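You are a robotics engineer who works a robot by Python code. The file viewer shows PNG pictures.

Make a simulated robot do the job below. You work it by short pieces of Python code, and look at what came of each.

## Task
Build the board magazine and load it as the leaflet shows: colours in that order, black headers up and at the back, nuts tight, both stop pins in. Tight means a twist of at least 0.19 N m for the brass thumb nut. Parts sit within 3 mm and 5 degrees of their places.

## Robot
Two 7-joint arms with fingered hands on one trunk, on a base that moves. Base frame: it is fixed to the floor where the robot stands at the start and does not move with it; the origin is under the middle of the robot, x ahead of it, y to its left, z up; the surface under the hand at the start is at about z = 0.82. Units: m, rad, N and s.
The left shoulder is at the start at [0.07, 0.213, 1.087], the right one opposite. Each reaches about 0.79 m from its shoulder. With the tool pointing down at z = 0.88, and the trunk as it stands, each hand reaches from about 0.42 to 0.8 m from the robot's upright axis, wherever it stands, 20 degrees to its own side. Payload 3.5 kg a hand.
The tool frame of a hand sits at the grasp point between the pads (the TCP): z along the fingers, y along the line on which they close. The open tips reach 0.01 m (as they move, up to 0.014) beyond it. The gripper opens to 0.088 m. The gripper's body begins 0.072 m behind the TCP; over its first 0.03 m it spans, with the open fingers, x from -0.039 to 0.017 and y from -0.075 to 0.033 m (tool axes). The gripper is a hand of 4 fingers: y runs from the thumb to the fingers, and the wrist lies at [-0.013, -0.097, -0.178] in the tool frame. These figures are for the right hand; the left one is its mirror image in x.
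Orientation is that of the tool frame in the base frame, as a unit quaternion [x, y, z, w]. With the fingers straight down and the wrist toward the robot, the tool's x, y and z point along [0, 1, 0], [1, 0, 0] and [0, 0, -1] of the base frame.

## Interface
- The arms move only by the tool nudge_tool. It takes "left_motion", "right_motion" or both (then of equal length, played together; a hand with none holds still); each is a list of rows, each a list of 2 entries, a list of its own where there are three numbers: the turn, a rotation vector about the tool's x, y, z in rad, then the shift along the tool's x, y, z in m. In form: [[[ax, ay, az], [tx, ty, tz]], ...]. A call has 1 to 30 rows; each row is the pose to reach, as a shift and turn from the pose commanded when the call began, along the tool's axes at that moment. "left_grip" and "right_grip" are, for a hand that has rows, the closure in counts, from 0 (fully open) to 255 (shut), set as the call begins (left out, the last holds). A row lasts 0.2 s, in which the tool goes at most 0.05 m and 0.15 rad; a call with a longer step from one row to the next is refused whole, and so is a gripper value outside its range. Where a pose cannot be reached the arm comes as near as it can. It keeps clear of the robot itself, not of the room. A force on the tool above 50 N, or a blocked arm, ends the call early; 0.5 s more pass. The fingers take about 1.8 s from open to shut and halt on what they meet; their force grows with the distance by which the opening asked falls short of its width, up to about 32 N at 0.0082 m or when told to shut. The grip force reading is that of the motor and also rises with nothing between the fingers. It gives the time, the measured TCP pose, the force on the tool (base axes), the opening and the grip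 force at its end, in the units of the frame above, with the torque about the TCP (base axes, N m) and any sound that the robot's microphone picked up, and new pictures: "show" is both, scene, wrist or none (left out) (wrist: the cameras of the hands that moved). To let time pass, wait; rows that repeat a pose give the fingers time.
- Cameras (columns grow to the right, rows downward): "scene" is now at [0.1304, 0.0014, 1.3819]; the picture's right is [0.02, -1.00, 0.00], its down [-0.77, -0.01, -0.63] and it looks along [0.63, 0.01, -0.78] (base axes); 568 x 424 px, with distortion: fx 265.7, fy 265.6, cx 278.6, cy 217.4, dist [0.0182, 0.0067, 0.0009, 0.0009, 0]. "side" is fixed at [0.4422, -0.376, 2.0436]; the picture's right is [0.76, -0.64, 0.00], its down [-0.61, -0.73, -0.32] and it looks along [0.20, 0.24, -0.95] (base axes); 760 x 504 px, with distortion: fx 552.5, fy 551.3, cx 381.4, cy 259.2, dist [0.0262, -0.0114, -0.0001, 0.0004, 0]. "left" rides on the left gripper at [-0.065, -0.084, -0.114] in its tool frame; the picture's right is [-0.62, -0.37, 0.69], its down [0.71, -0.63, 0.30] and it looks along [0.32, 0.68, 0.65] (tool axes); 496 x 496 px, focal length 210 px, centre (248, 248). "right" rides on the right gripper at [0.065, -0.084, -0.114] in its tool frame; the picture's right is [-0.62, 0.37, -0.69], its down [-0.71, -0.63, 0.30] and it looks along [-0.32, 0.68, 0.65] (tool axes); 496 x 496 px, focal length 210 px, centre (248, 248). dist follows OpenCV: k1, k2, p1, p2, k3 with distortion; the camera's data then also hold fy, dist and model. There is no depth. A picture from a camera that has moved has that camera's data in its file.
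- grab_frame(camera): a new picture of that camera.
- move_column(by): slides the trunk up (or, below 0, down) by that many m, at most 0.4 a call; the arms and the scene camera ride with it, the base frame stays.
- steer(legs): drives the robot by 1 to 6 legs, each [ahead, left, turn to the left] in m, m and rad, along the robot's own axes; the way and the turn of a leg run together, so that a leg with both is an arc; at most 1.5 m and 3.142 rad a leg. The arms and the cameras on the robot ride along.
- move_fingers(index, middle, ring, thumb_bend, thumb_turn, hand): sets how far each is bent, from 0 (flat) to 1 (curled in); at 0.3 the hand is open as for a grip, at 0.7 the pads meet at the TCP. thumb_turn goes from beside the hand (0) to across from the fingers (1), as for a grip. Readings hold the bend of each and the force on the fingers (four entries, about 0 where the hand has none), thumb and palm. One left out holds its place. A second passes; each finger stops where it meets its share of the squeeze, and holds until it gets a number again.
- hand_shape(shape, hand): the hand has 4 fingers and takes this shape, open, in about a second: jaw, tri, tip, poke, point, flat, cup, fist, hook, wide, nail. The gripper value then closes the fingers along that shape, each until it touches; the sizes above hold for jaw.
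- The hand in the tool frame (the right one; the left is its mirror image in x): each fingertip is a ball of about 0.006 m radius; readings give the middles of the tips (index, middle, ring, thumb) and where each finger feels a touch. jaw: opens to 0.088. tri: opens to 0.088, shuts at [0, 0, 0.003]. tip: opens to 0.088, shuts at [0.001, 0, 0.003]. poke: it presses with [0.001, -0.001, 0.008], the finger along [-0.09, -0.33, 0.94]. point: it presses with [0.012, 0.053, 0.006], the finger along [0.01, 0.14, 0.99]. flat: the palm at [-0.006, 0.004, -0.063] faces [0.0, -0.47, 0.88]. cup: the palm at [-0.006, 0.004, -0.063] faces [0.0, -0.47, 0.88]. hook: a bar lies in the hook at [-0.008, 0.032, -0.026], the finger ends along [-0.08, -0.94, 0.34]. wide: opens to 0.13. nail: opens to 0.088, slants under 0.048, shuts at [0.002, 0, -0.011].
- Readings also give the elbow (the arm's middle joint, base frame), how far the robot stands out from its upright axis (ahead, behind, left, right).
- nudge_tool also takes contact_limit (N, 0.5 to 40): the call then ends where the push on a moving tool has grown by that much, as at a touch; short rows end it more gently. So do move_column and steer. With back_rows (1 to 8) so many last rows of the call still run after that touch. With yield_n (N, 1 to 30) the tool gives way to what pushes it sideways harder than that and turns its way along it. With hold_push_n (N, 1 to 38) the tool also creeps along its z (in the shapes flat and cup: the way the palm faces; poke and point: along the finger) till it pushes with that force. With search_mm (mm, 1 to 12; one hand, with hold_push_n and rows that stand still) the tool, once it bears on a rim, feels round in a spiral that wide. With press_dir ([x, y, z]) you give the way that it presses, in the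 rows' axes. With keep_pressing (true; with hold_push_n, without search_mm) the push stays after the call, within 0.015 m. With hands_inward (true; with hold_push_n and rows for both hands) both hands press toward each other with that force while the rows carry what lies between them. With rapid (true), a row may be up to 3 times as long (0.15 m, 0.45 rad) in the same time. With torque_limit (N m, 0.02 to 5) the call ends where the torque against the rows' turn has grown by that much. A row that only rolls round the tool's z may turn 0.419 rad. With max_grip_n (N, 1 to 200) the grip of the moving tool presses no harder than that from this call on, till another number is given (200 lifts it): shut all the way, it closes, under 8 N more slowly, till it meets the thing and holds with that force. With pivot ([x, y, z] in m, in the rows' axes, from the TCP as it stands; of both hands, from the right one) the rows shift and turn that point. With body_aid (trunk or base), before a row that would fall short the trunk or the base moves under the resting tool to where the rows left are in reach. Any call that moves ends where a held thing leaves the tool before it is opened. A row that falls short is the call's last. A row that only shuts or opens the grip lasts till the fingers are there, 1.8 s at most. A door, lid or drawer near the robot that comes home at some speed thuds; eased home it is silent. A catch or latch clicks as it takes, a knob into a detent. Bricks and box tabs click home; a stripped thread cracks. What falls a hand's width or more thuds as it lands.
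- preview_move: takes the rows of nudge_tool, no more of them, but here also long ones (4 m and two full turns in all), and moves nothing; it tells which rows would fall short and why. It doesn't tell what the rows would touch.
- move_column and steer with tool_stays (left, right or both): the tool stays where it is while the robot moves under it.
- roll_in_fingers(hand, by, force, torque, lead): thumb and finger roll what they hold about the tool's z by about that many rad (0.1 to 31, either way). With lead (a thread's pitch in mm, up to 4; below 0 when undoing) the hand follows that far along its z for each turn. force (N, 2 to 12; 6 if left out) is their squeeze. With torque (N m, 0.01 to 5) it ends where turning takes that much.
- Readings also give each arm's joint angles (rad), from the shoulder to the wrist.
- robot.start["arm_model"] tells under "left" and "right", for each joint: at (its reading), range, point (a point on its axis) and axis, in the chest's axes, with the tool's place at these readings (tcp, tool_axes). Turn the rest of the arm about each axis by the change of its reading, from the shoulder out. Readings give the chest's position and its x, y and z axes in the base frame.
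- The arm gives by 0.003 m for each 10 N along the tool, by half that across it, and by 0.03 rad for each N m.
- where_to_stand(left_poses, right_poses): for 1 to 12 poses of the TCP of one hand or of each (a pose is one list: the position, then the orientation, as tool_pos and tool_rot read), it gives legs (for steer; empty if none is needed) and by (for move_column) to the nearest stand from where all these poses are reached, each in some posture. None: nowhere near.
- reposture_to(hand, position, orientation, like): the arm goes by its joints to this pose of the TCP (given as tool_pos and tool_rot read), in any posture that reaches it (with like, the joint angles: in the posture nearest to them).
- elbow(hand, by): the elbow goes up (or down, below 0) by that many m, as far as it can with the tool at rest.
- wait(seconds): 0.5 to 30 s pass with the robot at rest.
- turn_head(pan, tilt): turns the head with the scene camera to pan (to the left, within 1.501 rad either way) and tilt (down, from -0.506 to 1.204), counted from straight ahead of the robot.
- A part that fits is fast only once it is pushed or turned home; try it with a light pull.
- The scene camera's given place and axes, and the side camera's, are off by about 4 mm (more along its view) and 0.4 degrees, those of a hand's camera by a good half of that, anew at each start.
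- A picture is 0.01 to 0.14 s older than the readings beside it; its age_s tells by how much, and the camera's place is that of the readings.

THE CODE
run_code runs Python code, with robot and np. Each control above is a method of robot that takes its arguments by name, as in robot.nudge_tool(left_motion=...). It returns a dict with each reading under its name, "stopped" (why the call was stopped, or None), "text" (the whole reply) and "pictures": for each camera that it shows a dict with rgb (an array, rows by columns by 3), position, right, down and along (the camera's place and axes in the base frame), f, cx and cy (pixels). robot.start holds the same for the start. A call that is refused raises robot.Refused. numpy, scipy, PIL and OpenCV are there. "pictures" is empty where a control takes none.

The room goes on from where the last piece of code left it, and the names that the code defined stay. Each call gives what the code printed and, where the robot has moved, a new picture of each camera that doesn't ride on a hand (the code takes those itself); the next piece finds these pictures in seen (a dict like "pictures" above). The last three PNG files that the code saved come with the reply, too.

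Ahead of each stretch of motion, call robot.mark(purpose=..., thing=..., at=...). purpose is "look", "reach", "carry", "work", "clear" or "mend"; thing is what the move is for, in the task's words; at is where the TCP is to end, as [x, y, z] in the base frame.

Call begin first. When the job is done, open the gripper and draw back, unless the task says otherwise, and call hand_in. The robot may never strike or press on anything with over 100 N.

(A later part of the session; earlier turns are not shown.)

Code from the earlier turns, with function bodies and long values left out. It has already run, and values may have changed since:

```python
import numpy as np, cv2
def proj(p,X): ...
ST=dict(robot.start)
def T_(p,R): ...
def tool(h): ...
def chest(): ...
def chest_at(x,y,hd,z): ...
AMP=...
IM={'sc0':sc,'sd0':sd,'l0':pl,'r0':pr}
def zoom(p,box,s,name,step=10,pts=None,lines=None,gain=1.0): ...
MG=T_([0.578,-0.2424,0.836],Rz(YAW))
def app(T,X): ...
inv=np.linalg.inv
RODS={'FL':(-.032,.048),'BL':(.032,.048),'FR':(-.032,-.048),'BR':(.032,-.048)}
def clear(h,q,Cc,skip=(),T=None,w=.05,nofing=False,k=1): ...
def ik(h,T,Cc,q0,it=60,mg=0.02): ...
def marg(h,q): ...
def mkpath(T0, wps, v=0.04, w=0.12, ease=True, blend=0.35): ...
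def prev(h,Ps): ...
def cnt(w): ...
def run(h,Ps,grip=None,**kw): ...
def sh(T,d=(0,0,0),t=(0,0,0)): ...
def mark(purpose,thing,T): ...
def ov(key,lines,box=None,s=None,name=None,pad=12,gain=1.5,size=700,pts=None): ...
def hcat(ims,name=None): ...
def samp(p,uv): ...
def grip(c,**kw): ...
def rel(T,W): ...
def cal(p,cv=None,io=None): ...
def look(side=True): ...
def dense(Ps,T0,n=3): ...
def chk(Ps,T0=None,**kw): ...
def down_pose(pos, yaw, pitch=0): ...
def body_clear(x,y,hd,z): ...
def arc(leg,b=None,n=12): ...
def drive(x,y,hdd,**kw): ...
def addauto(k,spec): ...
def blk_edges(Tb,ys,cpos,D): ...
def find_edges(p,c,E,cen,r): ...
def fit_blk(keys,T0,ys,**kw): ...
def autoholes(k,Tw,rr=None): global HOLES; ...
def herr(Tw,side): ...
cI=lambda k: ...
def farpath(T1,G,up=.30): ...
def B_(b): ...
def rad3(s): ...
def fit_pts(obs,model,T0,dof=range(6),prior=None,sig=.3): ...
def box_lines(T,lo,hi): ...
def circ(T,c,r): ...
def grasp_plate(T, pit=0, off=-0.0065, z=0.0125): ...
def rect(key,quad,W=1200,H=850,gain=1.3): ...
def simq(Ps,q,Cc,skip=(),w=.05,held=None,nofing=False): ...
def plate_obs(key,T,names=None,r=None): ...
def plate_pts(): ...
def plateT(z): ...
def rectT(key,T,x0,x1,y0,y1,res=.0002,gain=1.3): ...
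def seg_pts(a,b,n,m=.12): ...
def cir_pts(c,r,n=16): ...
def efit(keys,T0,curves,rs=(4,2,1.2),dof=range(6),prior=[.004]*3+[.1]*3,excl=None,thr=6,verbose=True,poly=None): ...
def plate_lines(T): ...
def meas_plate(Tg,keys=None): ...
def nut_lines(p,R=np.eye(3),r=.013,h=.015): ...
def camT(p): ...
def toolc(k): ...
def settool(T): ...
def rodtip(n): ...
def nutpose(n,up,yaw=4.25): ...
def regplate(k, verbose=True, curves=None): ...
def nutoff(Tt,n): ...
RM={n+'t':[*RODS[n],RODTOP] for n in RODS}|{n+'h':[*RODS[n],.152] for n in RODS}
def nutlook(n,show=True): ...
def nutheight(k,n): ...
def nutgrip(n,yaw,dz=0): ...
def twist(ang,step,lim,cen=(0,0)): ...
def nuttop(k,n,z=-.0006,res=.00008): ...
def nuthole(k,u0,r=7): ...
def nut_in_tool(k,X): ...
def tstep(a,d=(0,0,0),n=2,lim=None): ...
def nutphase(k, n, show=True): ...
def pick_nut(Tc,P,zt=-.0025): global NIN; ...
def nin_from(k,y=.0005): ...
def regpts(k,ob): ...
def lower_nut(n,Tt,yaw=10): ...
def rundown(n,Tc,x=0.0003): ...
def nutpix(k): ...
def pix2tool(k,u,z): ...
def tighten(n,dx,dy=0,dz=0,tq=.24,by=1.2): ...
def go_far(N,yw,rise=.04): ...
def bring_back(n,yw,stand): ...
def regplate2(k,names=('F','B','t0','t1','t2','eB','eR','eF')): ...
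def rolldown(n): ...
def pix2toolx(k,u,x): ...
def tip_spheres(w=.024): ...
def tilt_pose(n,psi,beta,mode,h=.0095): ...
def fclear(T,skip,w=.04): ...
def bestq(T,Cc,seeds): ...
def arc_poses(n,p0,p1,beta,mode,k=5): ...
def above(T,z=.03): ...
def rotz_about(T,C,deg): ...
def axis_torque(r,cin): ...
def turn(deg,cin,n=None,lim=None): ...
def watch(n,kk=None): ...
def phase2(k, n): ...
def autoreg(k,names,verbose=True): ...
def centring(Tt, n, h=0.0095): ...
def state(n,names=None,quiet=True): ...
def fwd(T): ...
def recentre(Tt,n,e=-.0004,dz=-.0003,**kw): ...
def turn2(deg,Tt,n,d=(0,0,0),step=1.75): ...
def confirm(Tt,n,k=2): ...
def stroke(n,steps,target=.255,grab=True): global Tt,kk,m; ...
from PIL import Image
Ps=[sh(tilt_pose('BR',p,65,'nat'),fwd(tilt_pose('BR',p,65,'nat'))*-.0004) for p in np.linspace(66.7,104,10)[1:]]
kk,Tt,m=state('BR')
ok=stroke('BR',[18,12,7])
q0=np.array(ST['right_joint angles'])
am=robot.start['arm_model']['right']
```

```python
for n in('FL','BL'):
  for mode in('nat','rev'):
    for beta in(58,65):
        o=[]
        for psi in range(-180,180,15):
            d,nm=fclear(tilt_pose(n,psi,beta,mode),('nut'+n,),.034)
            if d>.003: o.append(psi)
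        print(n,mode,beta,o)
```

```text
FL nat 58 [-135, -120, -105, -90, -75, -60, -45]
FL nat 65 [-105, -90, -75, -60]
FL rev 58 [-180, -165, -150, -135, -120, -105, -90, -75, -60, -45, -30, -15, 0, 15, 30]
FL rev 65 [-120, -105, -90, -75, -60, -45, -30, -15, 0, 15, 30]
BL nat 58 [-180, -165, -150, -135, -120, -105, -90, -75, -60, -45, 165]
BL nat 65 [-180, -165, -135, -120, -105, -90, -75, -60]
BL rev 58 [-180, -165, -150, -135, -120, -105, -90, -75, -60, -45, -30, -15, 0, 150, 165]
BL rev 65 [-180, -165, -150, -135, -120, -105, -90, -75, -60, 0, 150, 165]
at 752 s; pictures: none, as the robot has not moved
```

```python
rng=np.random.default_rng(0); rg=AMP['right'][3]
def bestq(T,Cc,n=12,q0=None,mg=.05):
    o=[]
    for i in range(n):
        qs=rg[:,0]+(rg[:,1]-rg[:,0])*rng.uniform(.15,.85,7) if (i or q0 is None) else q0
        for g in(.45,.3,.15,.05):
            q,e=ik('right',T,Cc,qs,60,g)
            if e<1e-3: o.append((marg('right',q),q)); break
    o.sort(key=lambda a:-a[0]); return o
for st in [(0.055,0.038,13.8),(0.10,0.10,0),(0.14,0.12,0),(0.14,0.15,-10),(0.14,0.1,10)]:
    Cc=chest_at(st[0],st[1],np.radians(st[2]),1.267); print('stand',st,body_clear(st[0],st[1],np.radians(st[2]),1.267))
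    for n,ps in(('FL',(20,-15,-50,-85)),('BL',(-15,-50,-70,-105))):
        for psi in ps:
            o=bestq(tilt_pose(n,psi,60,'rev'),Cc,6)
            if o: print('  ',n,psi,'%.2f'%o[0][0],o[0][1].round(2),clear('right',o[0][1],Cc,skip=('plate','nut'+n),nofing=True))
            else: print('  ',n,psi,None)
```

```text
stand (0.055, 0.038, 13.8) [(0.16, 'wallL', 'upper'), ('col', 0.42)]
   FL 20 0.30 [ 2.56  2.16  0.6   1.97  0.88 -0.37  2.7 ] (0.04, 'handle', 'hand')
   FL -15 0.05 [2.23 2.1  0.43 2.35 0.09 0.36 2.95] (0.048, 'rodFL', 'hand')
   FL -50 0.11 [ 1.87 -0.03 -0.52  2.4  -1.28  1.58 -1.96] (0.047, 'rodFL', 'hand')
   FL -85 0.16 [ 1.95 -0.24  0.2   2.11  1.29  0.29  0.4 ] (0.047, 'rodFL', 'hand')
   BL -15 0.15 [ 1.61 -0.25 -0.64  2.12  0.98  1.86  0.33] (0.01, 'nutFL', 'hand')
   BL -50 0.31 [ 1.83  1.01  0.4   2.2  -0.68  1.34 -2.69] (0.016, 'nutFL', 'hand')
   BL -70 0.30 [ 0.9   1.05  1.79  2.09  0.15  1.71 -2.42] (0.029, 'nutFL', 'hand')
   BL -105 0.18 [ 1.87 -0.22  0.1   1.54  1.21 -0.14  0.05] (0.048, 'rodBL', 'hand')
stand (0.1, 0.1, 0) [(0.13, 'wallL', 'upper'), ('col', 0.38)]
   FL 20 0.18 [ 2.05  0.75 -0.46  1.79 -1.29 -0.36 -2.82] (0.04, 'handle', 'hand')
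   FL -15 0.10 [2.63 2.28 0.36 2.26 0.57 0.24 2.9 ] (0.048, 'rodFL', 'hand')
   FL -50 0.13 [ 1.88  0.67  0.57  2.38  1.16  1.51 -0.86] (0.047, 'rodFL', 'hand')
   FL -85 0.10 [ 1.94 -0.29  0.28  2.13  1.37  0.44  0.37] (0.047, 'rodFL', 'hand')
   BL -15 0.30 [ 2.05  0.63 -0.3   2.03 -1.16  0.42 -2.7 ] (0.01, 'nutFL', 'hand')
   BL -50 0.32 [ 1.89  0.84  0.34  2.19 -0.61  1.21 -2.57] (0.016, 'nutFL', 'hand')
   BL -70 0.30 [ 1.35  0.92  1.13  2.1  -0.4   1.6  -2.7 ] (0.029, 'nutFL', 'hand')
   BL -105 0.08 [ 1.86 -0.21  0.34  1.54  1.38  0.09 -0.05] (0.048, 'rodBL', 'hand')
stand (0.14, 0.12, 0) [(0.113, 'wallL', 'upper'), ('col', 0.338)]
   FL 20 0.30 [ 2.31  1.87  0.56  1.94  0.61 -0.63  2.7 ] (0.04, 'handle', 'hand')
   FL -15 0.15 [2.46 2.42 0.59 2.32 0.69 0.13 2.85] (0.048, 'rodFL', 'hand')
   FL -50 None
   FL -85 0.05 [ 1.9  -0.35  0.22  2.3   1.41  0.48  0.61] (0.047, 'rodFL', 'hand')
   BL -15 0.15 [2.82 2.41 0.4  2.15 0.8  0.23 2.85] (0.01, 'nutFL', 'hand')
   BL -50 0.19 [ 2.08 -0.03 -0.22  2.32 -0.08  1.38 -1.09] (0.016, 'nutFL', 'hand')
   BL -70 0.30 [ 0.61  0.94  2.26  2.21  1.06  1.67 -1.92] (0.029, 'nutFL', 'hand')
   BL -105 0.16 [ 1.93 -0.24  0.27  1.79  1.31  0.09  0.15] (0.048, 'rodBL', 'hand')
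stand (0.14, 0.15, -10) [(0.115, 'wallL', 'upper'), ('col', 0.319)]
   FL 20 0.25 [ 0.59  1.41  2.22  1.77  0.5  -0.72  2.75] (0.04, 'handle', 'hand')
   FL -15 0.15 [2.82 2.31 0.31 2.17 0.78 0.12 2.85] (0.048, 'rodFL', 'hand')
   FL -50 0.16 [ 1.93  0.16  0.23  2.35  1.24  1.54 -0.28] (0.047, 'rodFL', 'hand')
   FL -85 0.16 [ 1.31  0.88  1.16  2.22 -0.19  1.85 -2.46] (0.047, 'rodFL', 'hand')
   BL -15 0.31 [ 2.02  0.56 -0.27  1.95 -1.15  0.3  -2.67] (0.01, 'nutFL', 'hand')
   BL -50 0.30 [ 2.07 -0.1  -0.26  2.17 -0.5   1.23 -1.48] (0.016, 'nutFL', 'hand')
   BL -70 0.31 [ 1.12  0.82  1.72  2.06  1.16  1.5  -1.64] (0.029, 'nutFL', 'hand')
   BL -105 0.07 [ 1.91 -0.33  0.3   1.62  1.28  0.13 -0.03] (0.048, 'rodBL', 'hand')
stand (0.14, 0.1, 10) [(0.11, 'wallL', 'upper'), ('col', 0.337)]
   FL 20 0.31 [-0.75  0.83 -2.26  2.    1.15 -0.51  2.53] (0.04, 'handle', 'hand')
   FL -15 0.10 [2.02 2.45 0.75 2.41 0.37 0.08 2.84] (0.048, 'rodFL', 'hand')
   FL -50 None
   FL -85 None
   BL -15 0.12 [2.42 2.42 0.64 2.27 0.61 0.19 2.88] (0.01, 'nutFL', 'hand')
   BL -50 0.06 [ 2.68  2.51 -0.09  2.43 -0.6   0.93  2.21] (0.016, 'nutFL', 'hand')
   BL -70 0.15 [ 0.35  1.13  2.41  2.35  0.78  1.74 -2.04] (0.029, 'nutFL', 'hand')
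   BL -105 0.16 [ 1.94 -0.14  0.21  1.95  1.31  0.07  0.31] (0.048, 'rodBL', 'hand')
at 752 s; pictures: none, as the robot has not moved
```

```python
T0=tool('right')
def nutseq(T0,order,beta=60,ps={'BL':(-70,-105),'FL':(-60,-95)}):
    segs=[]; Tc=T0
    for i,n in enumerate(order):
        A=tilt_pose(n,ps[n][0],beta,'rev')
        if i==0: wp=[above(Tc,.035),down_pose(app(MG,[0,0,.225]),np.radians(5)),above(A,.035),A]
        else: wp=[above(Tc,.03),above(A,.03),A]
        segs.append(mkpath(Tc,wp,v=.03,w=.13))
        S=[tilt_pose(n,p,beta,'rev') for p in np.linspace(*ps[n],8)]; segs.append(S); Tc=S[-1]
    return segs
for st in [(0.055,0.038,13.8),(0.055,0.15,0),(0.08,0.18,-10),(0.10,0.2,-15),(0.06,0.2,-5),(0.02,0.15,0)]:
    Cc=chest_at(st[0],st[1],np.radians(st[2]),1.267); print('stand',st,body_clear(st[0],st[1],np.radians(st[2]),1.267))
    for order in(('BL','FL'),):
        q,e=ik('right',T0,Cc,q0,80,.1)
        for s in nutseq(T0,order):
            q,em,mm,w=simq(s,q,Cc,skip=('plate','nutFL','nutBL','nutBR','rodFL','rodBL','rodBR'),nofing=True); print('   ',len(s),'%.4f %.2f'%(em,mm),q.round(2),w[:2])
segs=nutseq(T0,('BL','FL'))
prev('right',segs[0]+segs[1][1::2])
```

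```text
stand (0.055, 0.038, 13.8) [(0.16, 'wallL', 'upper'), ('col', 0.42)]
    21 0.0001 0.00 [1.91 0.14 0.38 2.   1.46 0.74 0.02] [(0.034, 'nutFR', 'hand', 0), (0.043, 'rodFR', 'hand', 0)]
    8 0.0001 0.00 [ 1.82 -0.04  0.35  1.48  1.46  0.04 -0.06] [(0.047, 'stackL', 'hand', 0), (0.058, 'brd1', 'cam', 3)]
    9 0.0002 0.00 [ 1.8  -0.32  0.01  2.34  1.46  0.81  0.71] [(0.054, 'stackL', 'hand', 8), (0.07, 'brd2', 'cam', 0)]
    8 0.0001 0.00 [ 1.95 -0.21  0.23  1.98  1.3   0.11  0.33] [(0.054, 'stackL', 'hand', 0), (0.07, 'brd1', 'cam', 7)]
stand (0.055, 0.15, 0) [(0.077, 'wallL', 'upper'), ('col', 0.421)]
    21 0.0001 0.39 [ 2.    0.1   0.2   1.88  0.92  0.87 -0.47] [(0.034, 'nutFR', 'hand', 0), (0.043, 'rodFR', 'hand', 0)]
    8 0.0000 0.10 [ 1.79 -0.03  0.38  1.32  1.36  0.24 -0.31] [(0.047, 'stackL', 'hand', 0), (0.058, 'brd1', 'cam', 3)]
    9 0.0002 0.10 [ 2.04  0.18  0.11  2.19  0.89  1.21 -0.46] [(0.054, 'stackL', 'hand', 8), (0.07, 'brd2', 'cam', 0)]
    8 0.0002 0.00 [ 1.89  0.06  0.41  1.83  1.46  0.49 -0.01] [(0.054, 'stackL', 'hand', 0), (0.07, 'brd1', 'cam', 7)]
stand (0.08, 0.18, -10) [(0.081, 'wallL', 'upper'), ('col', 0.377)]
    21 0.0002 0.18 [ 2.01 -0.22  0.02  1.84  0.68  0.79 -0.41] [(0.034, 'nutFR', 'hand', 0), (0.043, 'rodFR', 'hand', 0)]
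    8 0.0000 0.11 [ 1.82 -0.29  0.18  1.31  1.15  0.09 -0.26] [(0.047, 'stackL', 'hand', 0), (0.058, 'brd1', 'cam', 3)]
    9 0.0001 0.11 [ 2.05 -0.17 -0.08  2.14  0.48  1.16 -0.55] [(0.054, 'stackL', 'hand', 8), (0.07, 'brd2', 'cam', 0)]
    8 0.0002 0.06 [ 1.89 -0.04  0.45  1.78  1.41  0.54 -0.11] [(0.054, 'stackL', 'hand', 0), (0.07, 'brd1', 'cam', 7)]
stand (0.1, 0.2, -15) [(0.082, 'wallL', 'upper'), ('col', 0.347)]
    21 0.0001 0.01 [ 2.   -0.39 -0.1   1.85  0.54  0.77 -0.35] [(0.034, 'nutFR', 'hand', 0), (0.043, 'rodFR', 'hand', 0)]
    8 0.0000 0.01 [ 1.84 -0.4   0.1   1.35  1.06  0.06 -0.22] [(0.047, 'stackL', 'hand', 0), (0.058, 'brd1', 'cam', 3)]
    9 0.0001 0.01 [ 2.04 -0.32 -0.2   2.13  0.26  1.17 -0.6 ] [(0.054, 'stackL', 'hand', 8), (0.07, 'brd2', 'cam', 0)]
    8 0.0001 0.08 [ 1.91 -0.1   0.42  1.79  1.34  0.56 -0.13] [(0.054, 'stackL', 'hand', 0), (0.07, 'brd1', 'cam', 7)]
stand (0.06, 0.2, -5) [(0.042, 'wallL', 'upper'), ('col', 0.404)]
    21 0.1833 0.00 [ 1.23 -0.13 -2.56  0.04 -0.82 -0.19  1.55] [(0.034, 'nutFR', 'hand', 0), (0.043, 'rodFR', 'hand', 0)]
    8 0.1644 0.00 [ 1.27 -0.22 -2.56  0.04 -1.28 -0.28  1.92] [(0.047, 'stackL', 'hand', 0), (0.058, 'brd1', 'cam', 3)]
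    9 0.2411 0.00 [ 1.19 -0.11 -2.56  0.04 -0.76 -0.17  1.47] [(0.054, 'stackL', 'hand', 8), (0.07, 'brd2', 'cam', 0)]
    8 0.2396 0.00 [ 1.21 -0.23 -2.56  0.04 -1.29 -0.34  1.9 ] [(0.054, 'stackL', 'hand', 0), (0.07, 'brd1', 'cam', 7)]
stand (0.02, 0.15, 0) [(0.074, 'wallL', 'upper'), ('col', 0.456)]
    21 0.0001 0.15 [ 1.96 -0.25 -0.17  1.76  0.6   0.64 -0.29] [(0.034, 'nutFR', 'hand', 0), (0.043, 'rodFR', 'hand', 0)]
    8 0.0000 0.12 [ 1.76 -0.29 -0.08  1.2   1.01 -0.13 -0.21] [(0.047, 'stackL', 'hand', 0), (0.058, 'brd1', 'cam', 3)]
    9 0.0001 0.12 [ 2.   -0.2  -0.19  2.08  0.56  1.04 -0.31] [(0.054, 'stackL', 'hand', 8), (0.07, 'brd2', 'cam', 0)]
    8 0.0001 0.20 [ 1.94 -0.2   0.1   1.72  1.09  0.28 -0.03] [(0.054, 'stackL', 'hand', 0), (0.07, 'brd1', 'cam', 7)]
every row is in reach
at 752 s; pictures: scene, side
```

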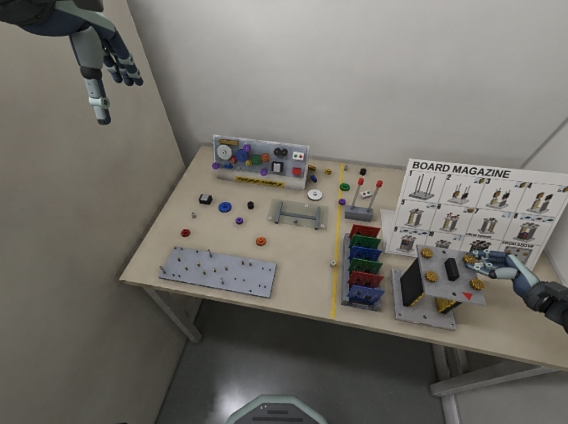

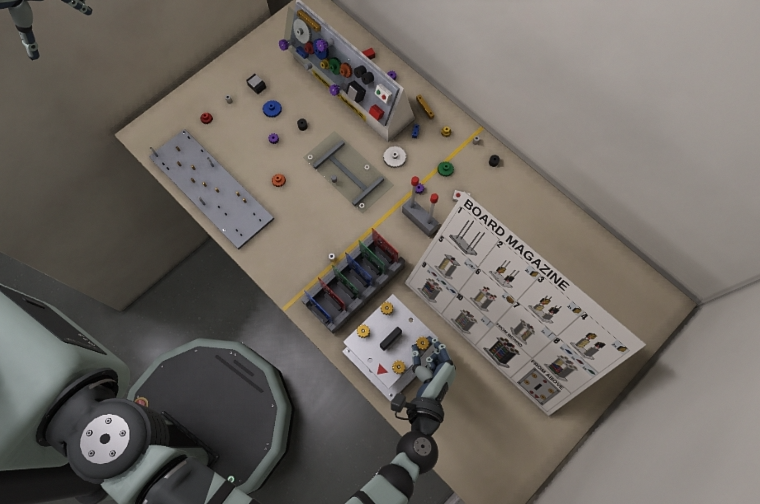

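```python
for order,ps in((('BL','FL'),{'BL':(-70,-105),'FL':(-62,-100)}),(('FL','BL'),{'BL':(-70,-105),'FL':(-62,-100)})):
    segs=nutseq(T0,order,60,ps); prev('right',segs[0][1::2]+segs[1][1::2]+segs[2][::2]+segs[2][-1:]+segs[3][1::2])
def handcam(T):
    return {'position':app(T,[.065,-.084,-.114]),'right':T[:3,:3]@[-.62,.37,-.69],'down':T[:3,:3]@[-.71,-.63,.30],'along':T[:3,:3]@[-.32,.68,.65]}
for n,psi in(('BL',-70),('BL',-105),('FL',-62),('FL',-100)):
    T=tilt_pose(n,psi,60,'rev'); c=handcam(T); print(n,psi,'cam in MG',app(inv(MG),c['position']).round(3),fclear(T,('nut'+n,),.035))
    o={}
    for k in('F','B','FLn','BLn','FRn','BRn','bF','sFL','sBL'):
        d=app(MG,RM[k])-c['position']; o[k]=(int(248+210*(d@c['right'])/(d@c['along'])),int(248+210*(d@c['down'])/(d@c['along'])))
    print('   ',o)
```

```text
every row is in reach
every row is in reach
BL -70 cam in MG [-0.085  0.153  0.163] (0.011, 'nutFL')
    {'F': (119, 460), 'B': (215, 304), 'FLn': (200, 372), 'BLn': (241, 289), 'FRn': (164, 435), 'BRn': (205, 355), 'bF': (-134, 307), 'sFL': (-286, 197), 'sBL': (87, 161)}
BL -105 cam in MG [-0.003  0.201  0.163] (0.016, 'plate')
    {'F': (162, 399), 'B': (231, 275), 'FLn': (193, 382), 'BLn': (241, 289), 'FRn': (201, 362), 'BRn': (231, 305), 'bF': (-2, 304), 'sFL': (-136, 300), 'sBL': (67, 144)}
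FL -62 cam in MG [-0.163  0.136  0.163] (0.014, 'plate')
    {'F': (185, 351), 'B': (232, 278), 'FLn': (241, 289), 'BLn': (257, 257), 'FRn': (199, 367), 'BRn': (222, 321), 'bF': (5, 250), 'sFL': (-13, 163), 'sBL': (140, 167)}
FL -100 cam in MG [-0.081  0.198  0.163] (0.012, 'nutBL')
    {'F': (203, 324), 'B': (256, 231), 'FLn': (241, 289), 'BLn': (274, 227), 'FRn': (228, 312), 'BRn': (251, 266), 'bF': (56, 243), 'sFL': (-17, 203), 'sBL': (130, 109)}
at 752 s; pictures: scene, side
```

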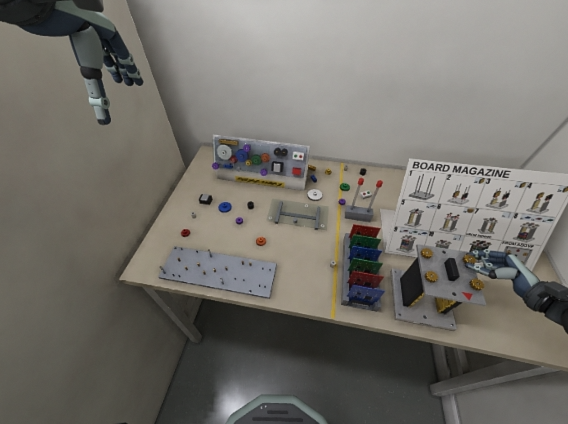

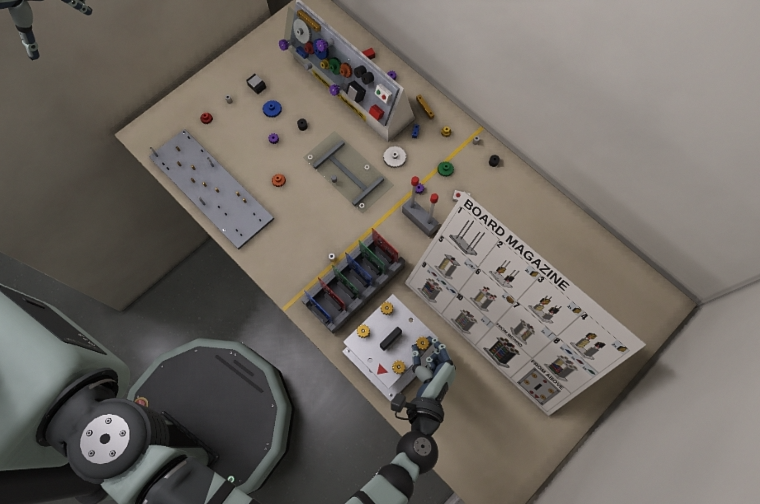

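```python
A=tilt_pose('FL',-64,60,'rev')
mark('clear','brass thumb nut (rear right)',above(tool('right'),.035))
r=grip(cnt(.035)); T0=tool('right')
mid=down_pose(app(MG,[0,-.005,.215]),np.radians(5))
Ps=mkpath(T0,[above(T0,.032),mid,above(A,.034)],v=.035,w=.125)
q=chk(Ps,skip=('nutBR','rodBR'),w=.035,nofing=True)
print(min(fclear(T,('nutBR',),.035) for T in dense(Ps,T0)), [round(fclear(T,(),.035)[0],3) for T in Ps])
mark('reach','brass thumb nut (front left)',A)
r=run('right',Ps)
kk=look(); Image.fromarray(IM[kk[0]]['rgb']).resize((992,992),Image.BICUBIC).save('a.png')
```

```text
t 753.8 stopped: None | pos [0.6121, -0.2931, 0.9983] F [-0.1, 0.0, 0.3] M [0.05, -0.02, -0.02] w 0.0347 ff 0.1
  q [1.482, 1.623, 0.855, 1.564, -0.433, -0.394, -0.414] elbow [0.2476, -0.4366, 1.2494] chest [0.0566, 0.0377, 1.2683] fingers [0.0, 0.0, 0.0, 0.0, 0.0, 0.0]
  extra {'left_mean force': [0.21, -0.14, -0.06], 'right_mean force': [-0.91, 0.22, -0.37], "right joints allow a turn about the tool's z of": [1.92, -0.524]}
63 rows; ik err 0.0002; margin 0.00; q [ 1.98 -0.22  0.16  2.41  1.46  0.73  0.57] elbow [ 0.424 -0.021  1.357] 
   [(0.029, 'nutFR', 'hand', 0), (0.038, 'plate', 'hand', 0), (0.039, 'rodFR', 'hand', 0), (0.049, 'stackR', 'hand', 0), (0.058, 'nutFL', 'hand', 59), (0.066, 'rodFL', 'hand', 55)]
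(0.01, 'nutFR') [0.006, 0.021, 0.025, 0.027, 0.026, 0.025, 0.025, 0.026, 0.027, 0.029, 0.03, 0.029, 0.027, 0.026, 0.025, 0.026, 0.028, 0.026, 0.024, 0.023, 0.023]
t 759.1 stopped: None | pos [0.5421, -0.1949, 1.0337] F [-0.1, -0.4, 0.2] M [0.0, 0.02, -0.02] w 0.0347 ff 0.1
  q [1.986, -0.225, 0.154, 2.428, 1.471, 0.726, 0.595] elbow [0.422, -0.0185, 1.3555] chest [0.0572, 0.041, 1.2651] fingers [0.0, 0.1, 0.0, 0.0, 0.0, 0.0]
  extra {"right joints allow a turn about the tool's z of": [0.0, 0.0]}
  err mm [0.5095 2.091  0.8183] deg [ 0.0869 -0.2652 -0.1737]
at 759 s; pictures: scene, side, a.png
```

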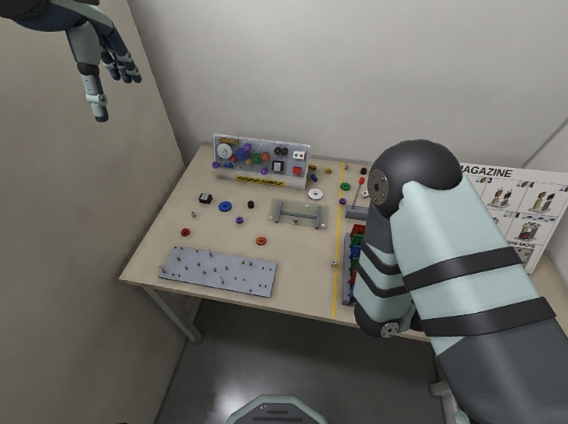

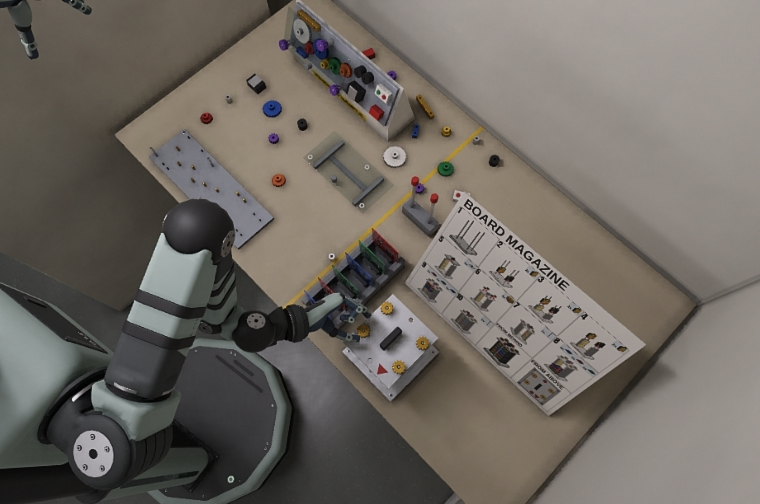

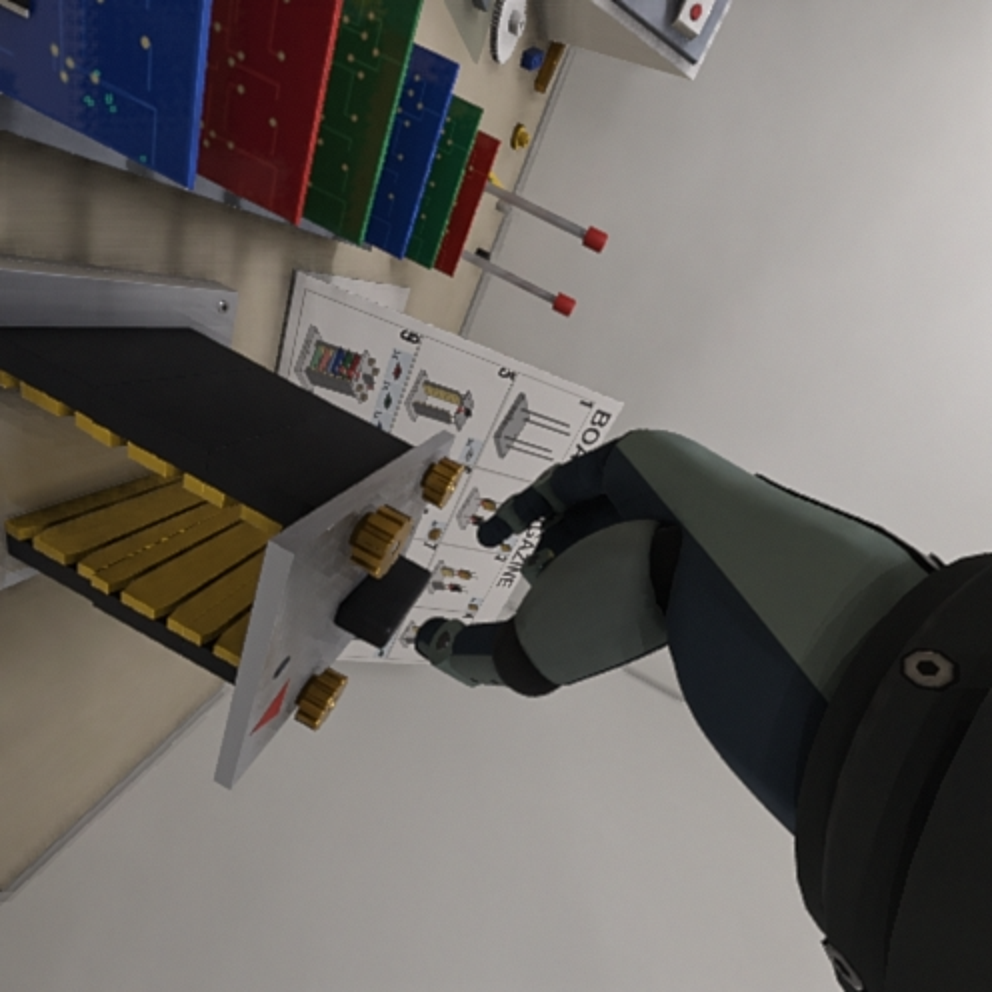

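```python
x0,x1,yw=-.0728,.0625,.0622
def plate_lines(T=None):
    T=MG if T is None else T
    L=box_lines(T,[x0,-yw,.144],[x1,yw,.152])+box_lines(T,[-.027,-.006,.152],[.019,.006,.174])
    for n in RODS:
        for z in(.1555,.1665):
            a=np.linspace(0,2*np.pi,33); L.append(app(T,np.stack([RODS[n][0]+.0125*np.cos(a),RODS[n][1]+.0125*np.sin(a),0*a+z],1)))
    return L
PCV={'ft':seg_pts([x0,-yw,.152],[x0,yw,.152],14),'fb':seg_pts([x0,-yw,.144],[x0,yw,.144],14),'lt':seg_pts([x0,yw,.152],[x1,yw,.152],14),'lb':seg_pts([x0,yw,.144],[x1,yw,.144],14),
     'vFR':seg_pts([x0,-yw,.144],[x0,-yw,.152],4,.25),'vFL':seg_pts([x0,yw,.144],[x0,yw,.152],5,.2),'vBL':seg_pts([x1,yw,.144],[x1,yw,.152],4,.25),'rt':seg_pts([x0,-yw,.152],[-.045,-yw,.152],5)}
Mg=efit([kk[0]],MG,PCV,prior=[.003]*3+[.006]*3,rs=(4,2,1.2)); rel(Mg,MG)
ov(kk[0],plate_lines(Mg),box=(95,200,255,400),s=5,name='a.png')
```

```text
r132 {'ft': (10, 0.1, 0.23), 'fb': (14, -0.09, 0.16), 'lt': (9, 0.02, 0.29), 'lb': (14, 0.07, 0.18), 'vFR': (4, 0.0, 0.04), 'vFL': (5, -0.23, 0.23), 'vBL': (4, 0.03, 0.07), 'rt': (5, 0.04, 0.06)}
sd [0.35 0.38 0.17 1.48 2.1  1.3 ]
pos mm [-0.74  0.58 -1.61] rot deg [0.19 0.13 0.29]
r132 box (95, 200, 255, 400) s 5
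at 759 s; pictures: a.png
```

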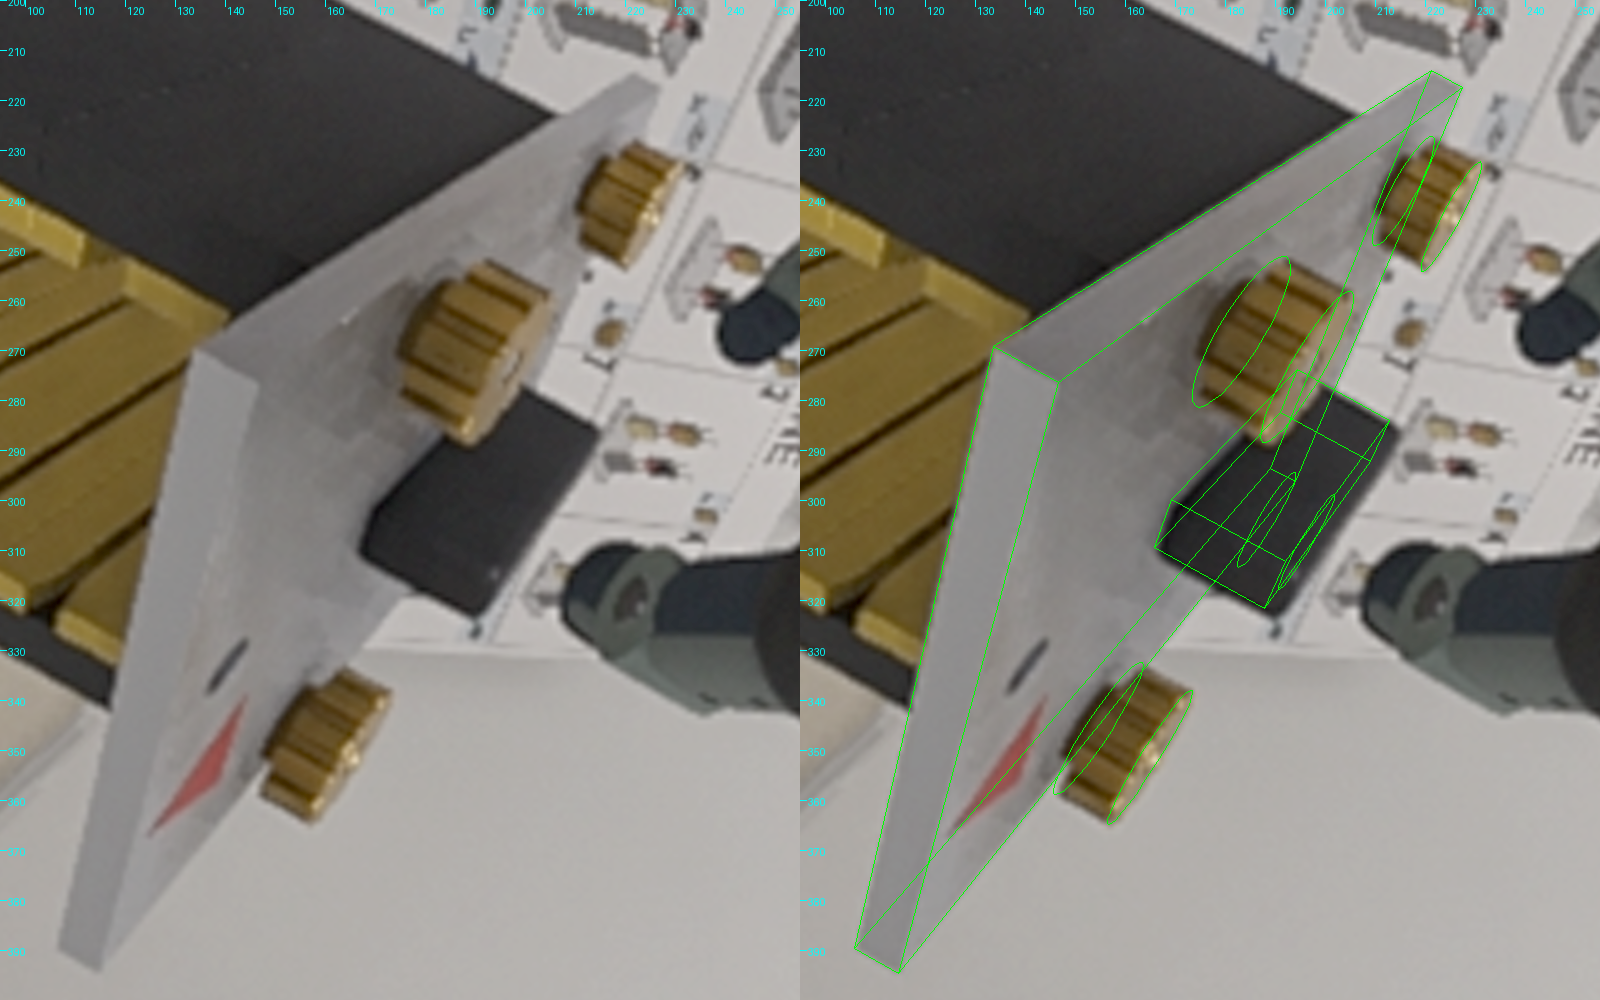

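```python
def reg2(k,verbose=False):
    Pl=MG@T_([-.02,.03,.15],np.eye(3)); off=np.array([-.02,.03,.15]); cv={n:(X-off,D) for n,(X,D) in PCV.items()}
    Pg=efit([k],Pl,cv,prior=[.002]*3+[.005]*3,rs=(3.5,2,1.2),verbose=verbose); return Pl@inv(Pg)@toolc(k),Pg@inv(Pl)@MG
def state2(n,verbose=True):
    kk=look(); Tt,Mg=reg2(kk[0],verbose); m=centring(Tt,n); return kk,Tt,m,Mg
Tt,Mg=reg2(kk[0],True); centring(Tt,'FL'); print((Tt[:3,3]-tool('right')[:3,3])*1000)
An=sh(A,fwd(A)*-.0004+[0,0,-.0003]); settool(Tt)
Ps=mkpath(Tt,[An],v=.012); Ps.append(An)
mark('reach','brass thumb nut (front left)',An)
r=run('right',Ps)
kk,Tt,m,Mg=state2('FL')
ov(kk[0],plate_lines(Mg),box=(135,215,285,415),s=5,name='a.png')
```

```text
r132 {'ft': (10, 0.1, 0.23), 'fb': (14, -0.09, 0.16), 'lt': (9, 0.02, 0.29), 'lb': (14, 0.07, 0.18), 'vFR': (4, 0.01, 0.04), 'vFL': (5, -0.24, 0.24), 'vBL': (4, 0.03, 0.07), 'rt': (5, 0.05, 0.06)}
sd [0.18 0.23 0.15 1.49 2.08 1.3 ]
tips: forward,left,up mm [-1.68  2.15 34.75]
[ 0.3886  0.5714 -0.2355]
t 760.5 stopped: None | pos [0.5398, -0.1982, 0.9971] F [-0.4, 0.3, 0.2] M [-0.04, 0.0, 0.03] w 0.0347 ff 0.0
  q [1.819, -0.361, 0.005, 2.34, 1.388, 0.731, 0.7] elbow [0.4177, 0.0186, 1.3067] chest [0.0577, 0.0413, 1.268] fingers [0.0, 0.0, 0.0, 0.0, 0.0, 0.0]
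  extra {"right joints allow a turn about the tool's z of": [0.175, -0.175]}
  err mm [-1.6152 -1.5686 -1.4817] deg [-0.2808 -0.0174  0.4184]
r133 {'ft': (11, -0.29, 0.54), 'fb': (14, -0.05, 0.1), 'lt': (4, 0.04, 0.21), 'lb': (14, 0.05, 0.13), 'vFR': (4, -0.02, 0.03), 'vFL': (5, -0.01, 0.12), 'vBL': (4, 0.05, 0.19), 'rt': (5, 0.4, 0.4)}
sd [0.22 0.28 0.09 1.44 1.95 1.42]
tips: forward,left,up mm [ 1.39 -0.14 -0.79]
r133 box (135, 215, 285, 415) s 5
at 760 s; pictures: scene, side, a.png
```

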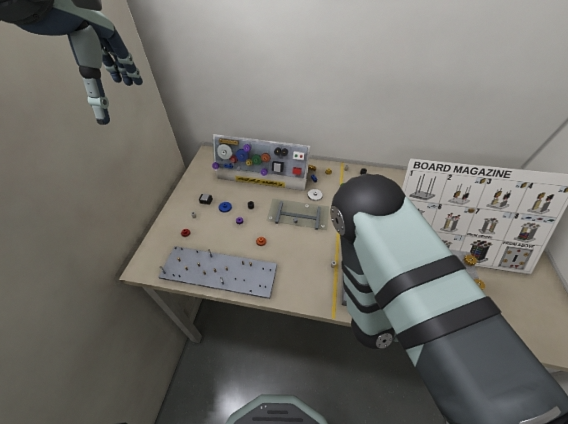

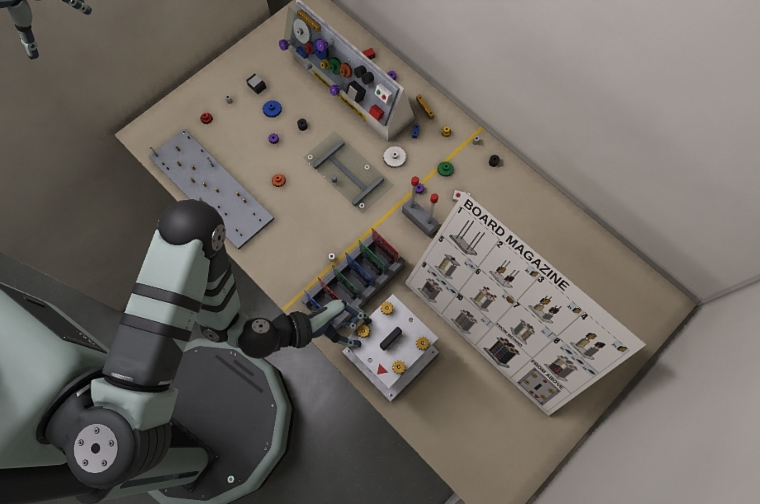

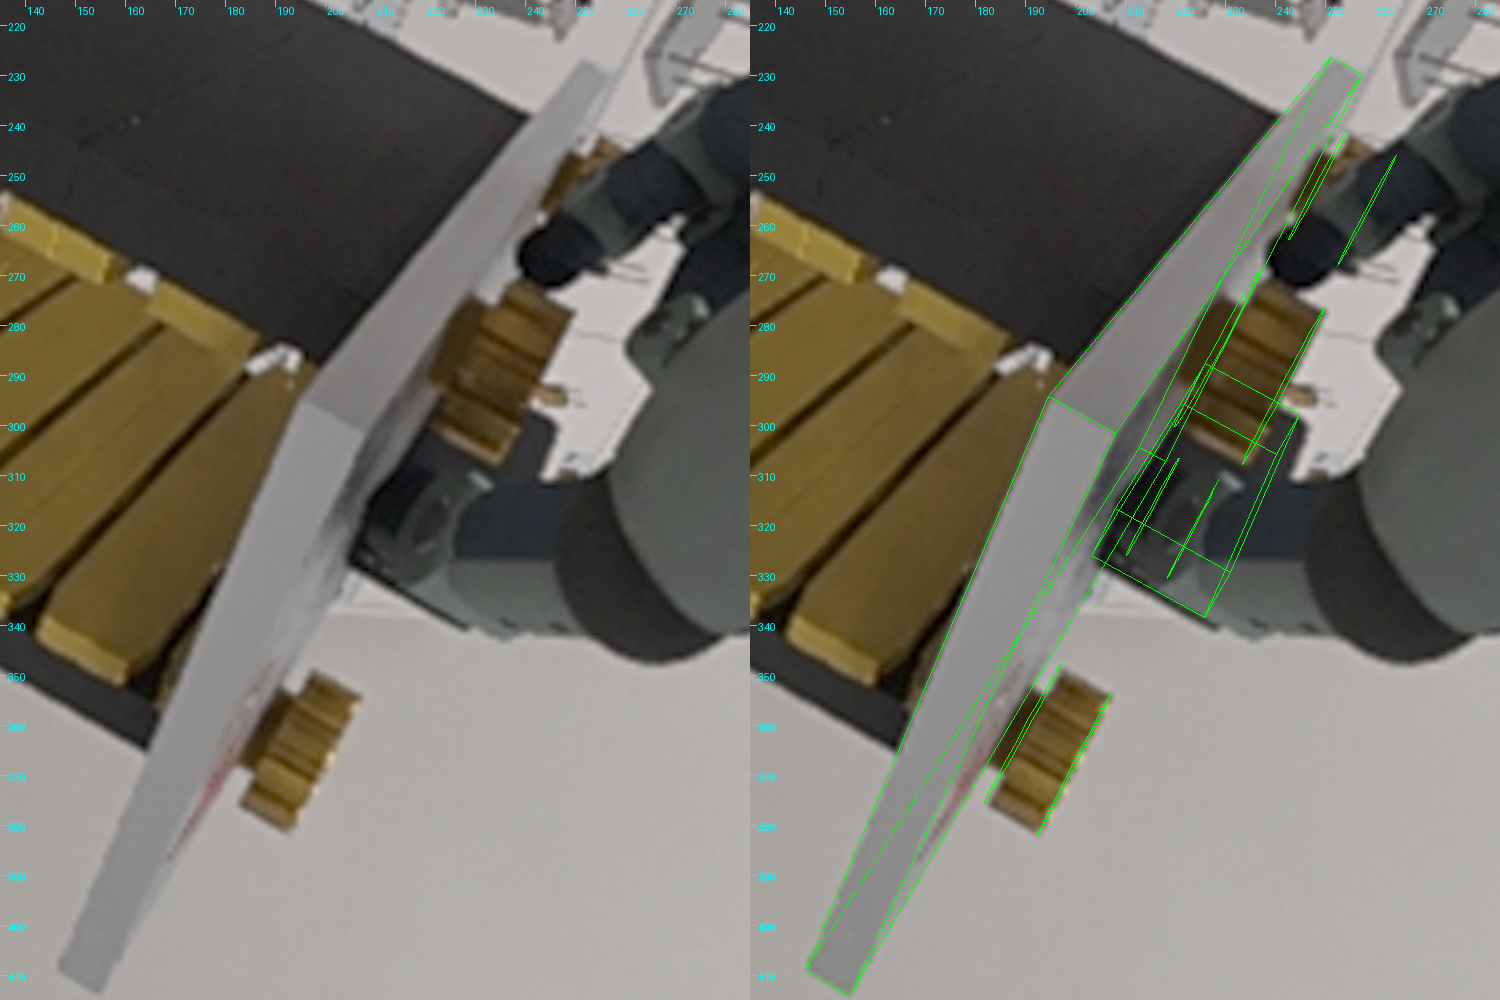

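```python
def sidephase(k,n,Mg):
    c=cal(IM[k]); P=app(Mg,[*RODS[n],0]); d=c['position']-P; az=np.arctan2(d[1],d[0]); A_=az+np.radians(np.arange(-45,45.1,1.))
    zz=np.arange(.158,.165,.0007); X=P+np.stack([np.cos(A_)[:,None]*.0118+0*zz,np.sin(A_)[:,None]*.0118+0*zz,0*A_[:,None]+zz],-1)
    I=samp(IM[k],proj(c,X.reshape(-1,3)).reshape(len(A_),len(zz),2)).mean((1,2)); I-=np.polyval(np.polyfit(A_,I,2),A_); z=np.sum(I*np.hanning(len(I))*np.exp(12j*A_))
    return np.degrees(np.angle(z))/12%30,abs(z)
def stroke2(n,steps,target=.255,grab=True):
    global kk,Tt,m,Mg
    if grab: r=grip(255); kk,Tt,m,Mg=state2(n,False)
    print('   rib phase %.1f (%.0f)'%sidephase(kk[0],n,Mg))
    ims=[zoom(IM[kk[0]],(205,245,275,335),6,None,gain=1.6)]; Tl=0; ok=False
    for d in steps:
        r,Tq,F=turn2(d,Tt,n,step=2); kk,Tt,m,Mg=state2(n,False); ims.append(zoom(IM[kk[0]],(205,245,275,335),6,None,gain=1.6)); print('   rib phase %.1f (%.0f)'%sidephase(kk[0],n,Mg),'q',r['right_joint angles'])
        if Tq>target: ok=True; break
        if r['stopped'] or Tq<Tl-.07 or abs(m@fwd(Tt))>.002: print('slip?'); break
        Tl=max(Tl,Tq)
    hcat(ims,'a.png'); return ok
print(sidephase(kk[0],'FL',Mg))
mark('work','brass thumb nut (front left)',tilt_pose('FL',-95,60,'rev'))
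r=recentre(Tt,'FL'); kk,Tt,m,Mg=state2('FL',False)
if abs(m@fwd(Tt)+.0004)<.0007: ok=stroke2('FL',[12])
```

```text
(np.float64(3.1426286749832113), np.float64(83.4290410582164))
tips: forward,left,up mm [ 1.39 -0.14 -0.79]
t 761.1 stopped: None | pos [0.5408, -0.198, 0.9978] F [0.6, 0.9, -0.3] M [0.01, -0.01, -0.04] w 0.0347 ff 0.0
  q [1.822, -0.365, 0.01, 2.344, 1.391, 0.726, 0.703] elbow [0.4123, 0.0219, 1.3077] chest [0.0576, 0.0412, 1.2679] fingers [0.1, 0.1, 0.0, 0.0, 0.0, 0.1]
  extra {"right joints allow a turn about the tool's z of": [0.0, -0.175]}
  err mm [-0.2938 -1.5738 -0.617 ] deg [-0.1583  0.0111  0.4286]
tips: forward,left,up mm [-0.33 -0.6   0.06]
t 762.6 stopped: None | pos [0.5401, -0.1964, 0.9996] F [0.6, 3.2, -0.4] M [0.03, -0.03, 0.07] w 0.015 ff 27.1
  q [1.82, -0.367, 0.01, 2.346, 1.393, 0.728, 0.707] elbow [0.4147, 0.0163, 1.3074] chest [0.0573, 0.0413, 1.268] fingers [28.6, 0.0, 0.0, 0.0, 26.9, 0.0]
  extra {'left_mean force': [0.04, 0.11, -0.14], 'right_mean force': [0.38, 0.9, 0.2], 'right_touch': [[-0.0003, 0.0129, 0.0039], None, None, [0.0003, -0.0103, 0.0027]], "right joints allow a turn about the tool's z of": [0.0, -0.175]}
tips: forward,left,up mm [-1.93  0.16  0.27]
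   rib phase 18.1 (46)
t 764.5 None psi -75.4 Taxis 0.021 M [0.01, 0.03, 0.02] F fwd,left,up [-10.9  -0.9   0.4] ff 26.6 29.3 tips [0.0011, 0.0121, 0.0029] [0.0022, -0.0102, 0.0013]
tips: forward,left,up mm [-4.93  1.48 -0.84]
   rib phase 10.8 (45) q [1.929, -0.316, 0.133, 2.241, 1.276, 0.476, 0.511]
slip?
at 765 s; pictures: scene, side, a.png
```

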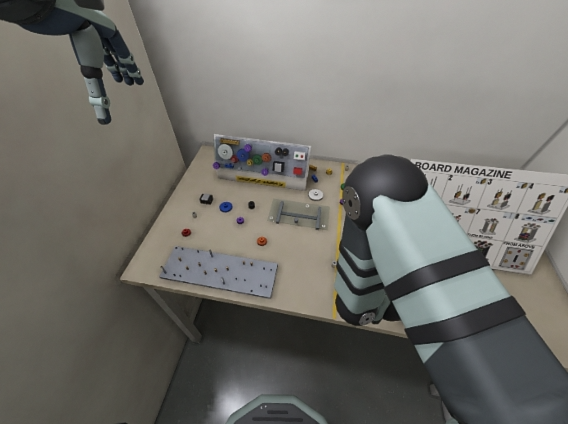

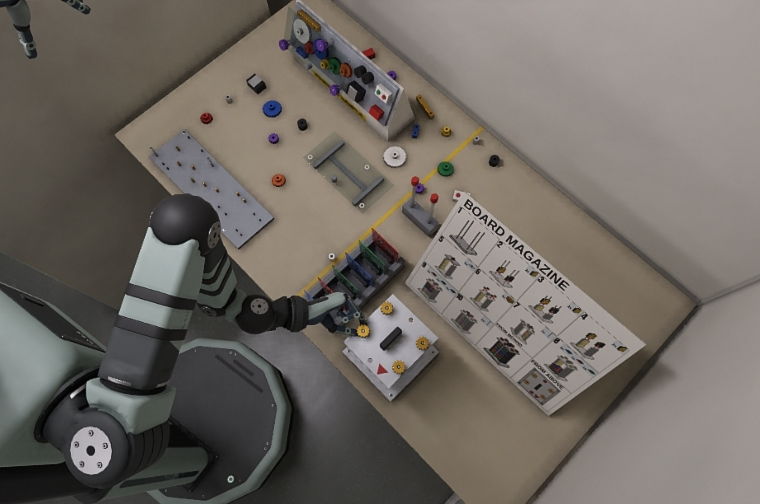

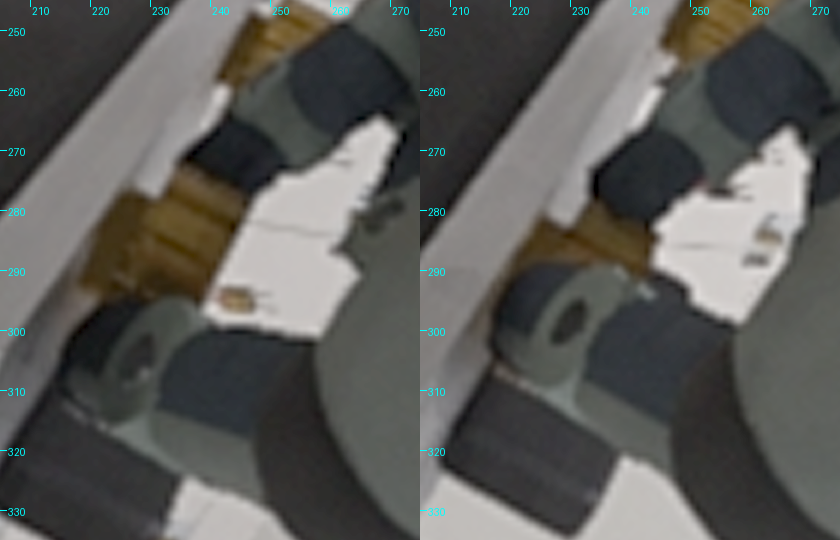

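```python
mark('mend','brass thumb nut (front left)',tilt_pose('FL',-75,60,'rev'))
r=grip(cnt(.035)); kk,Tt,m,Mg=state2('FL'); print(sidephase(kk[0],'FL',Mg))
ov(kk[0],plate_lines(Mg),box=(175,235,285,345),s=7,name='a.png')
settool(Tt); prev('right',[tilt_pose('FL',p,60,'rev') for p in range(-78,-116,-3)])
print([ (p,fclear(tilt_pose('FL',p,60,'rev'),('nutFL',),.025)) for p in(-100,-105,-110,-115)])
```

```text
t 767.6 stopped: None | pos [0.5402, -0.1893, 0.998] F [0.6, 0.7, 0.7] M [0.0, -0.04, 0.01] w 0.036 ff 0.1
  q [1.934, -0.325, 0.145, 2.243, 1.278, 0.457, 0.51] elbow [0.4117, 0.0101, 1.3397] chest [0.0574, 0.0397, 1.2675] fingers [0.1, 0.0, 0.0, 0.1, 0.0, 0.0]
  extra {'left_mean force': [-0.1, -0.09, -0.15], 'right_mean force': [0.17, 0.49, 0.17], "right joints allow a turn about the tool's z of": [0.349, -2.793]}
r137 {'ft': (10, 0.1, 0.24), 'fb': (14, -0.16, 0.19), 'lt': (5, -0.8, 0.8), 'lb': (14, 0.08, 0.13), 'vFR': (4, -0.06, 0.06), 'vFL': (5, -0.0, 0.01), 'vBL': (4, 0.02, 0.24), 'rt': (5, 0.44, 0.44)}
sd [0.22 0.43 0.11 1.84 2.2  1.36]
tips: forward,left,up mm [-8.58 -0.03 -0.55]
(np.float64(0.3609704129878784), np.float64(76.9758681278157))
r137 box (175, 235, 285, 345) s 7
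every row is in reach
[(-100, (0.014, 'nutBL')), (-105, (0.012, 'nutBL')), (-110, (0.01, 'nutBL')), (-115, (0.009, 'nutBL'))]
at 768 s; pictures: scene, side, a.png
```

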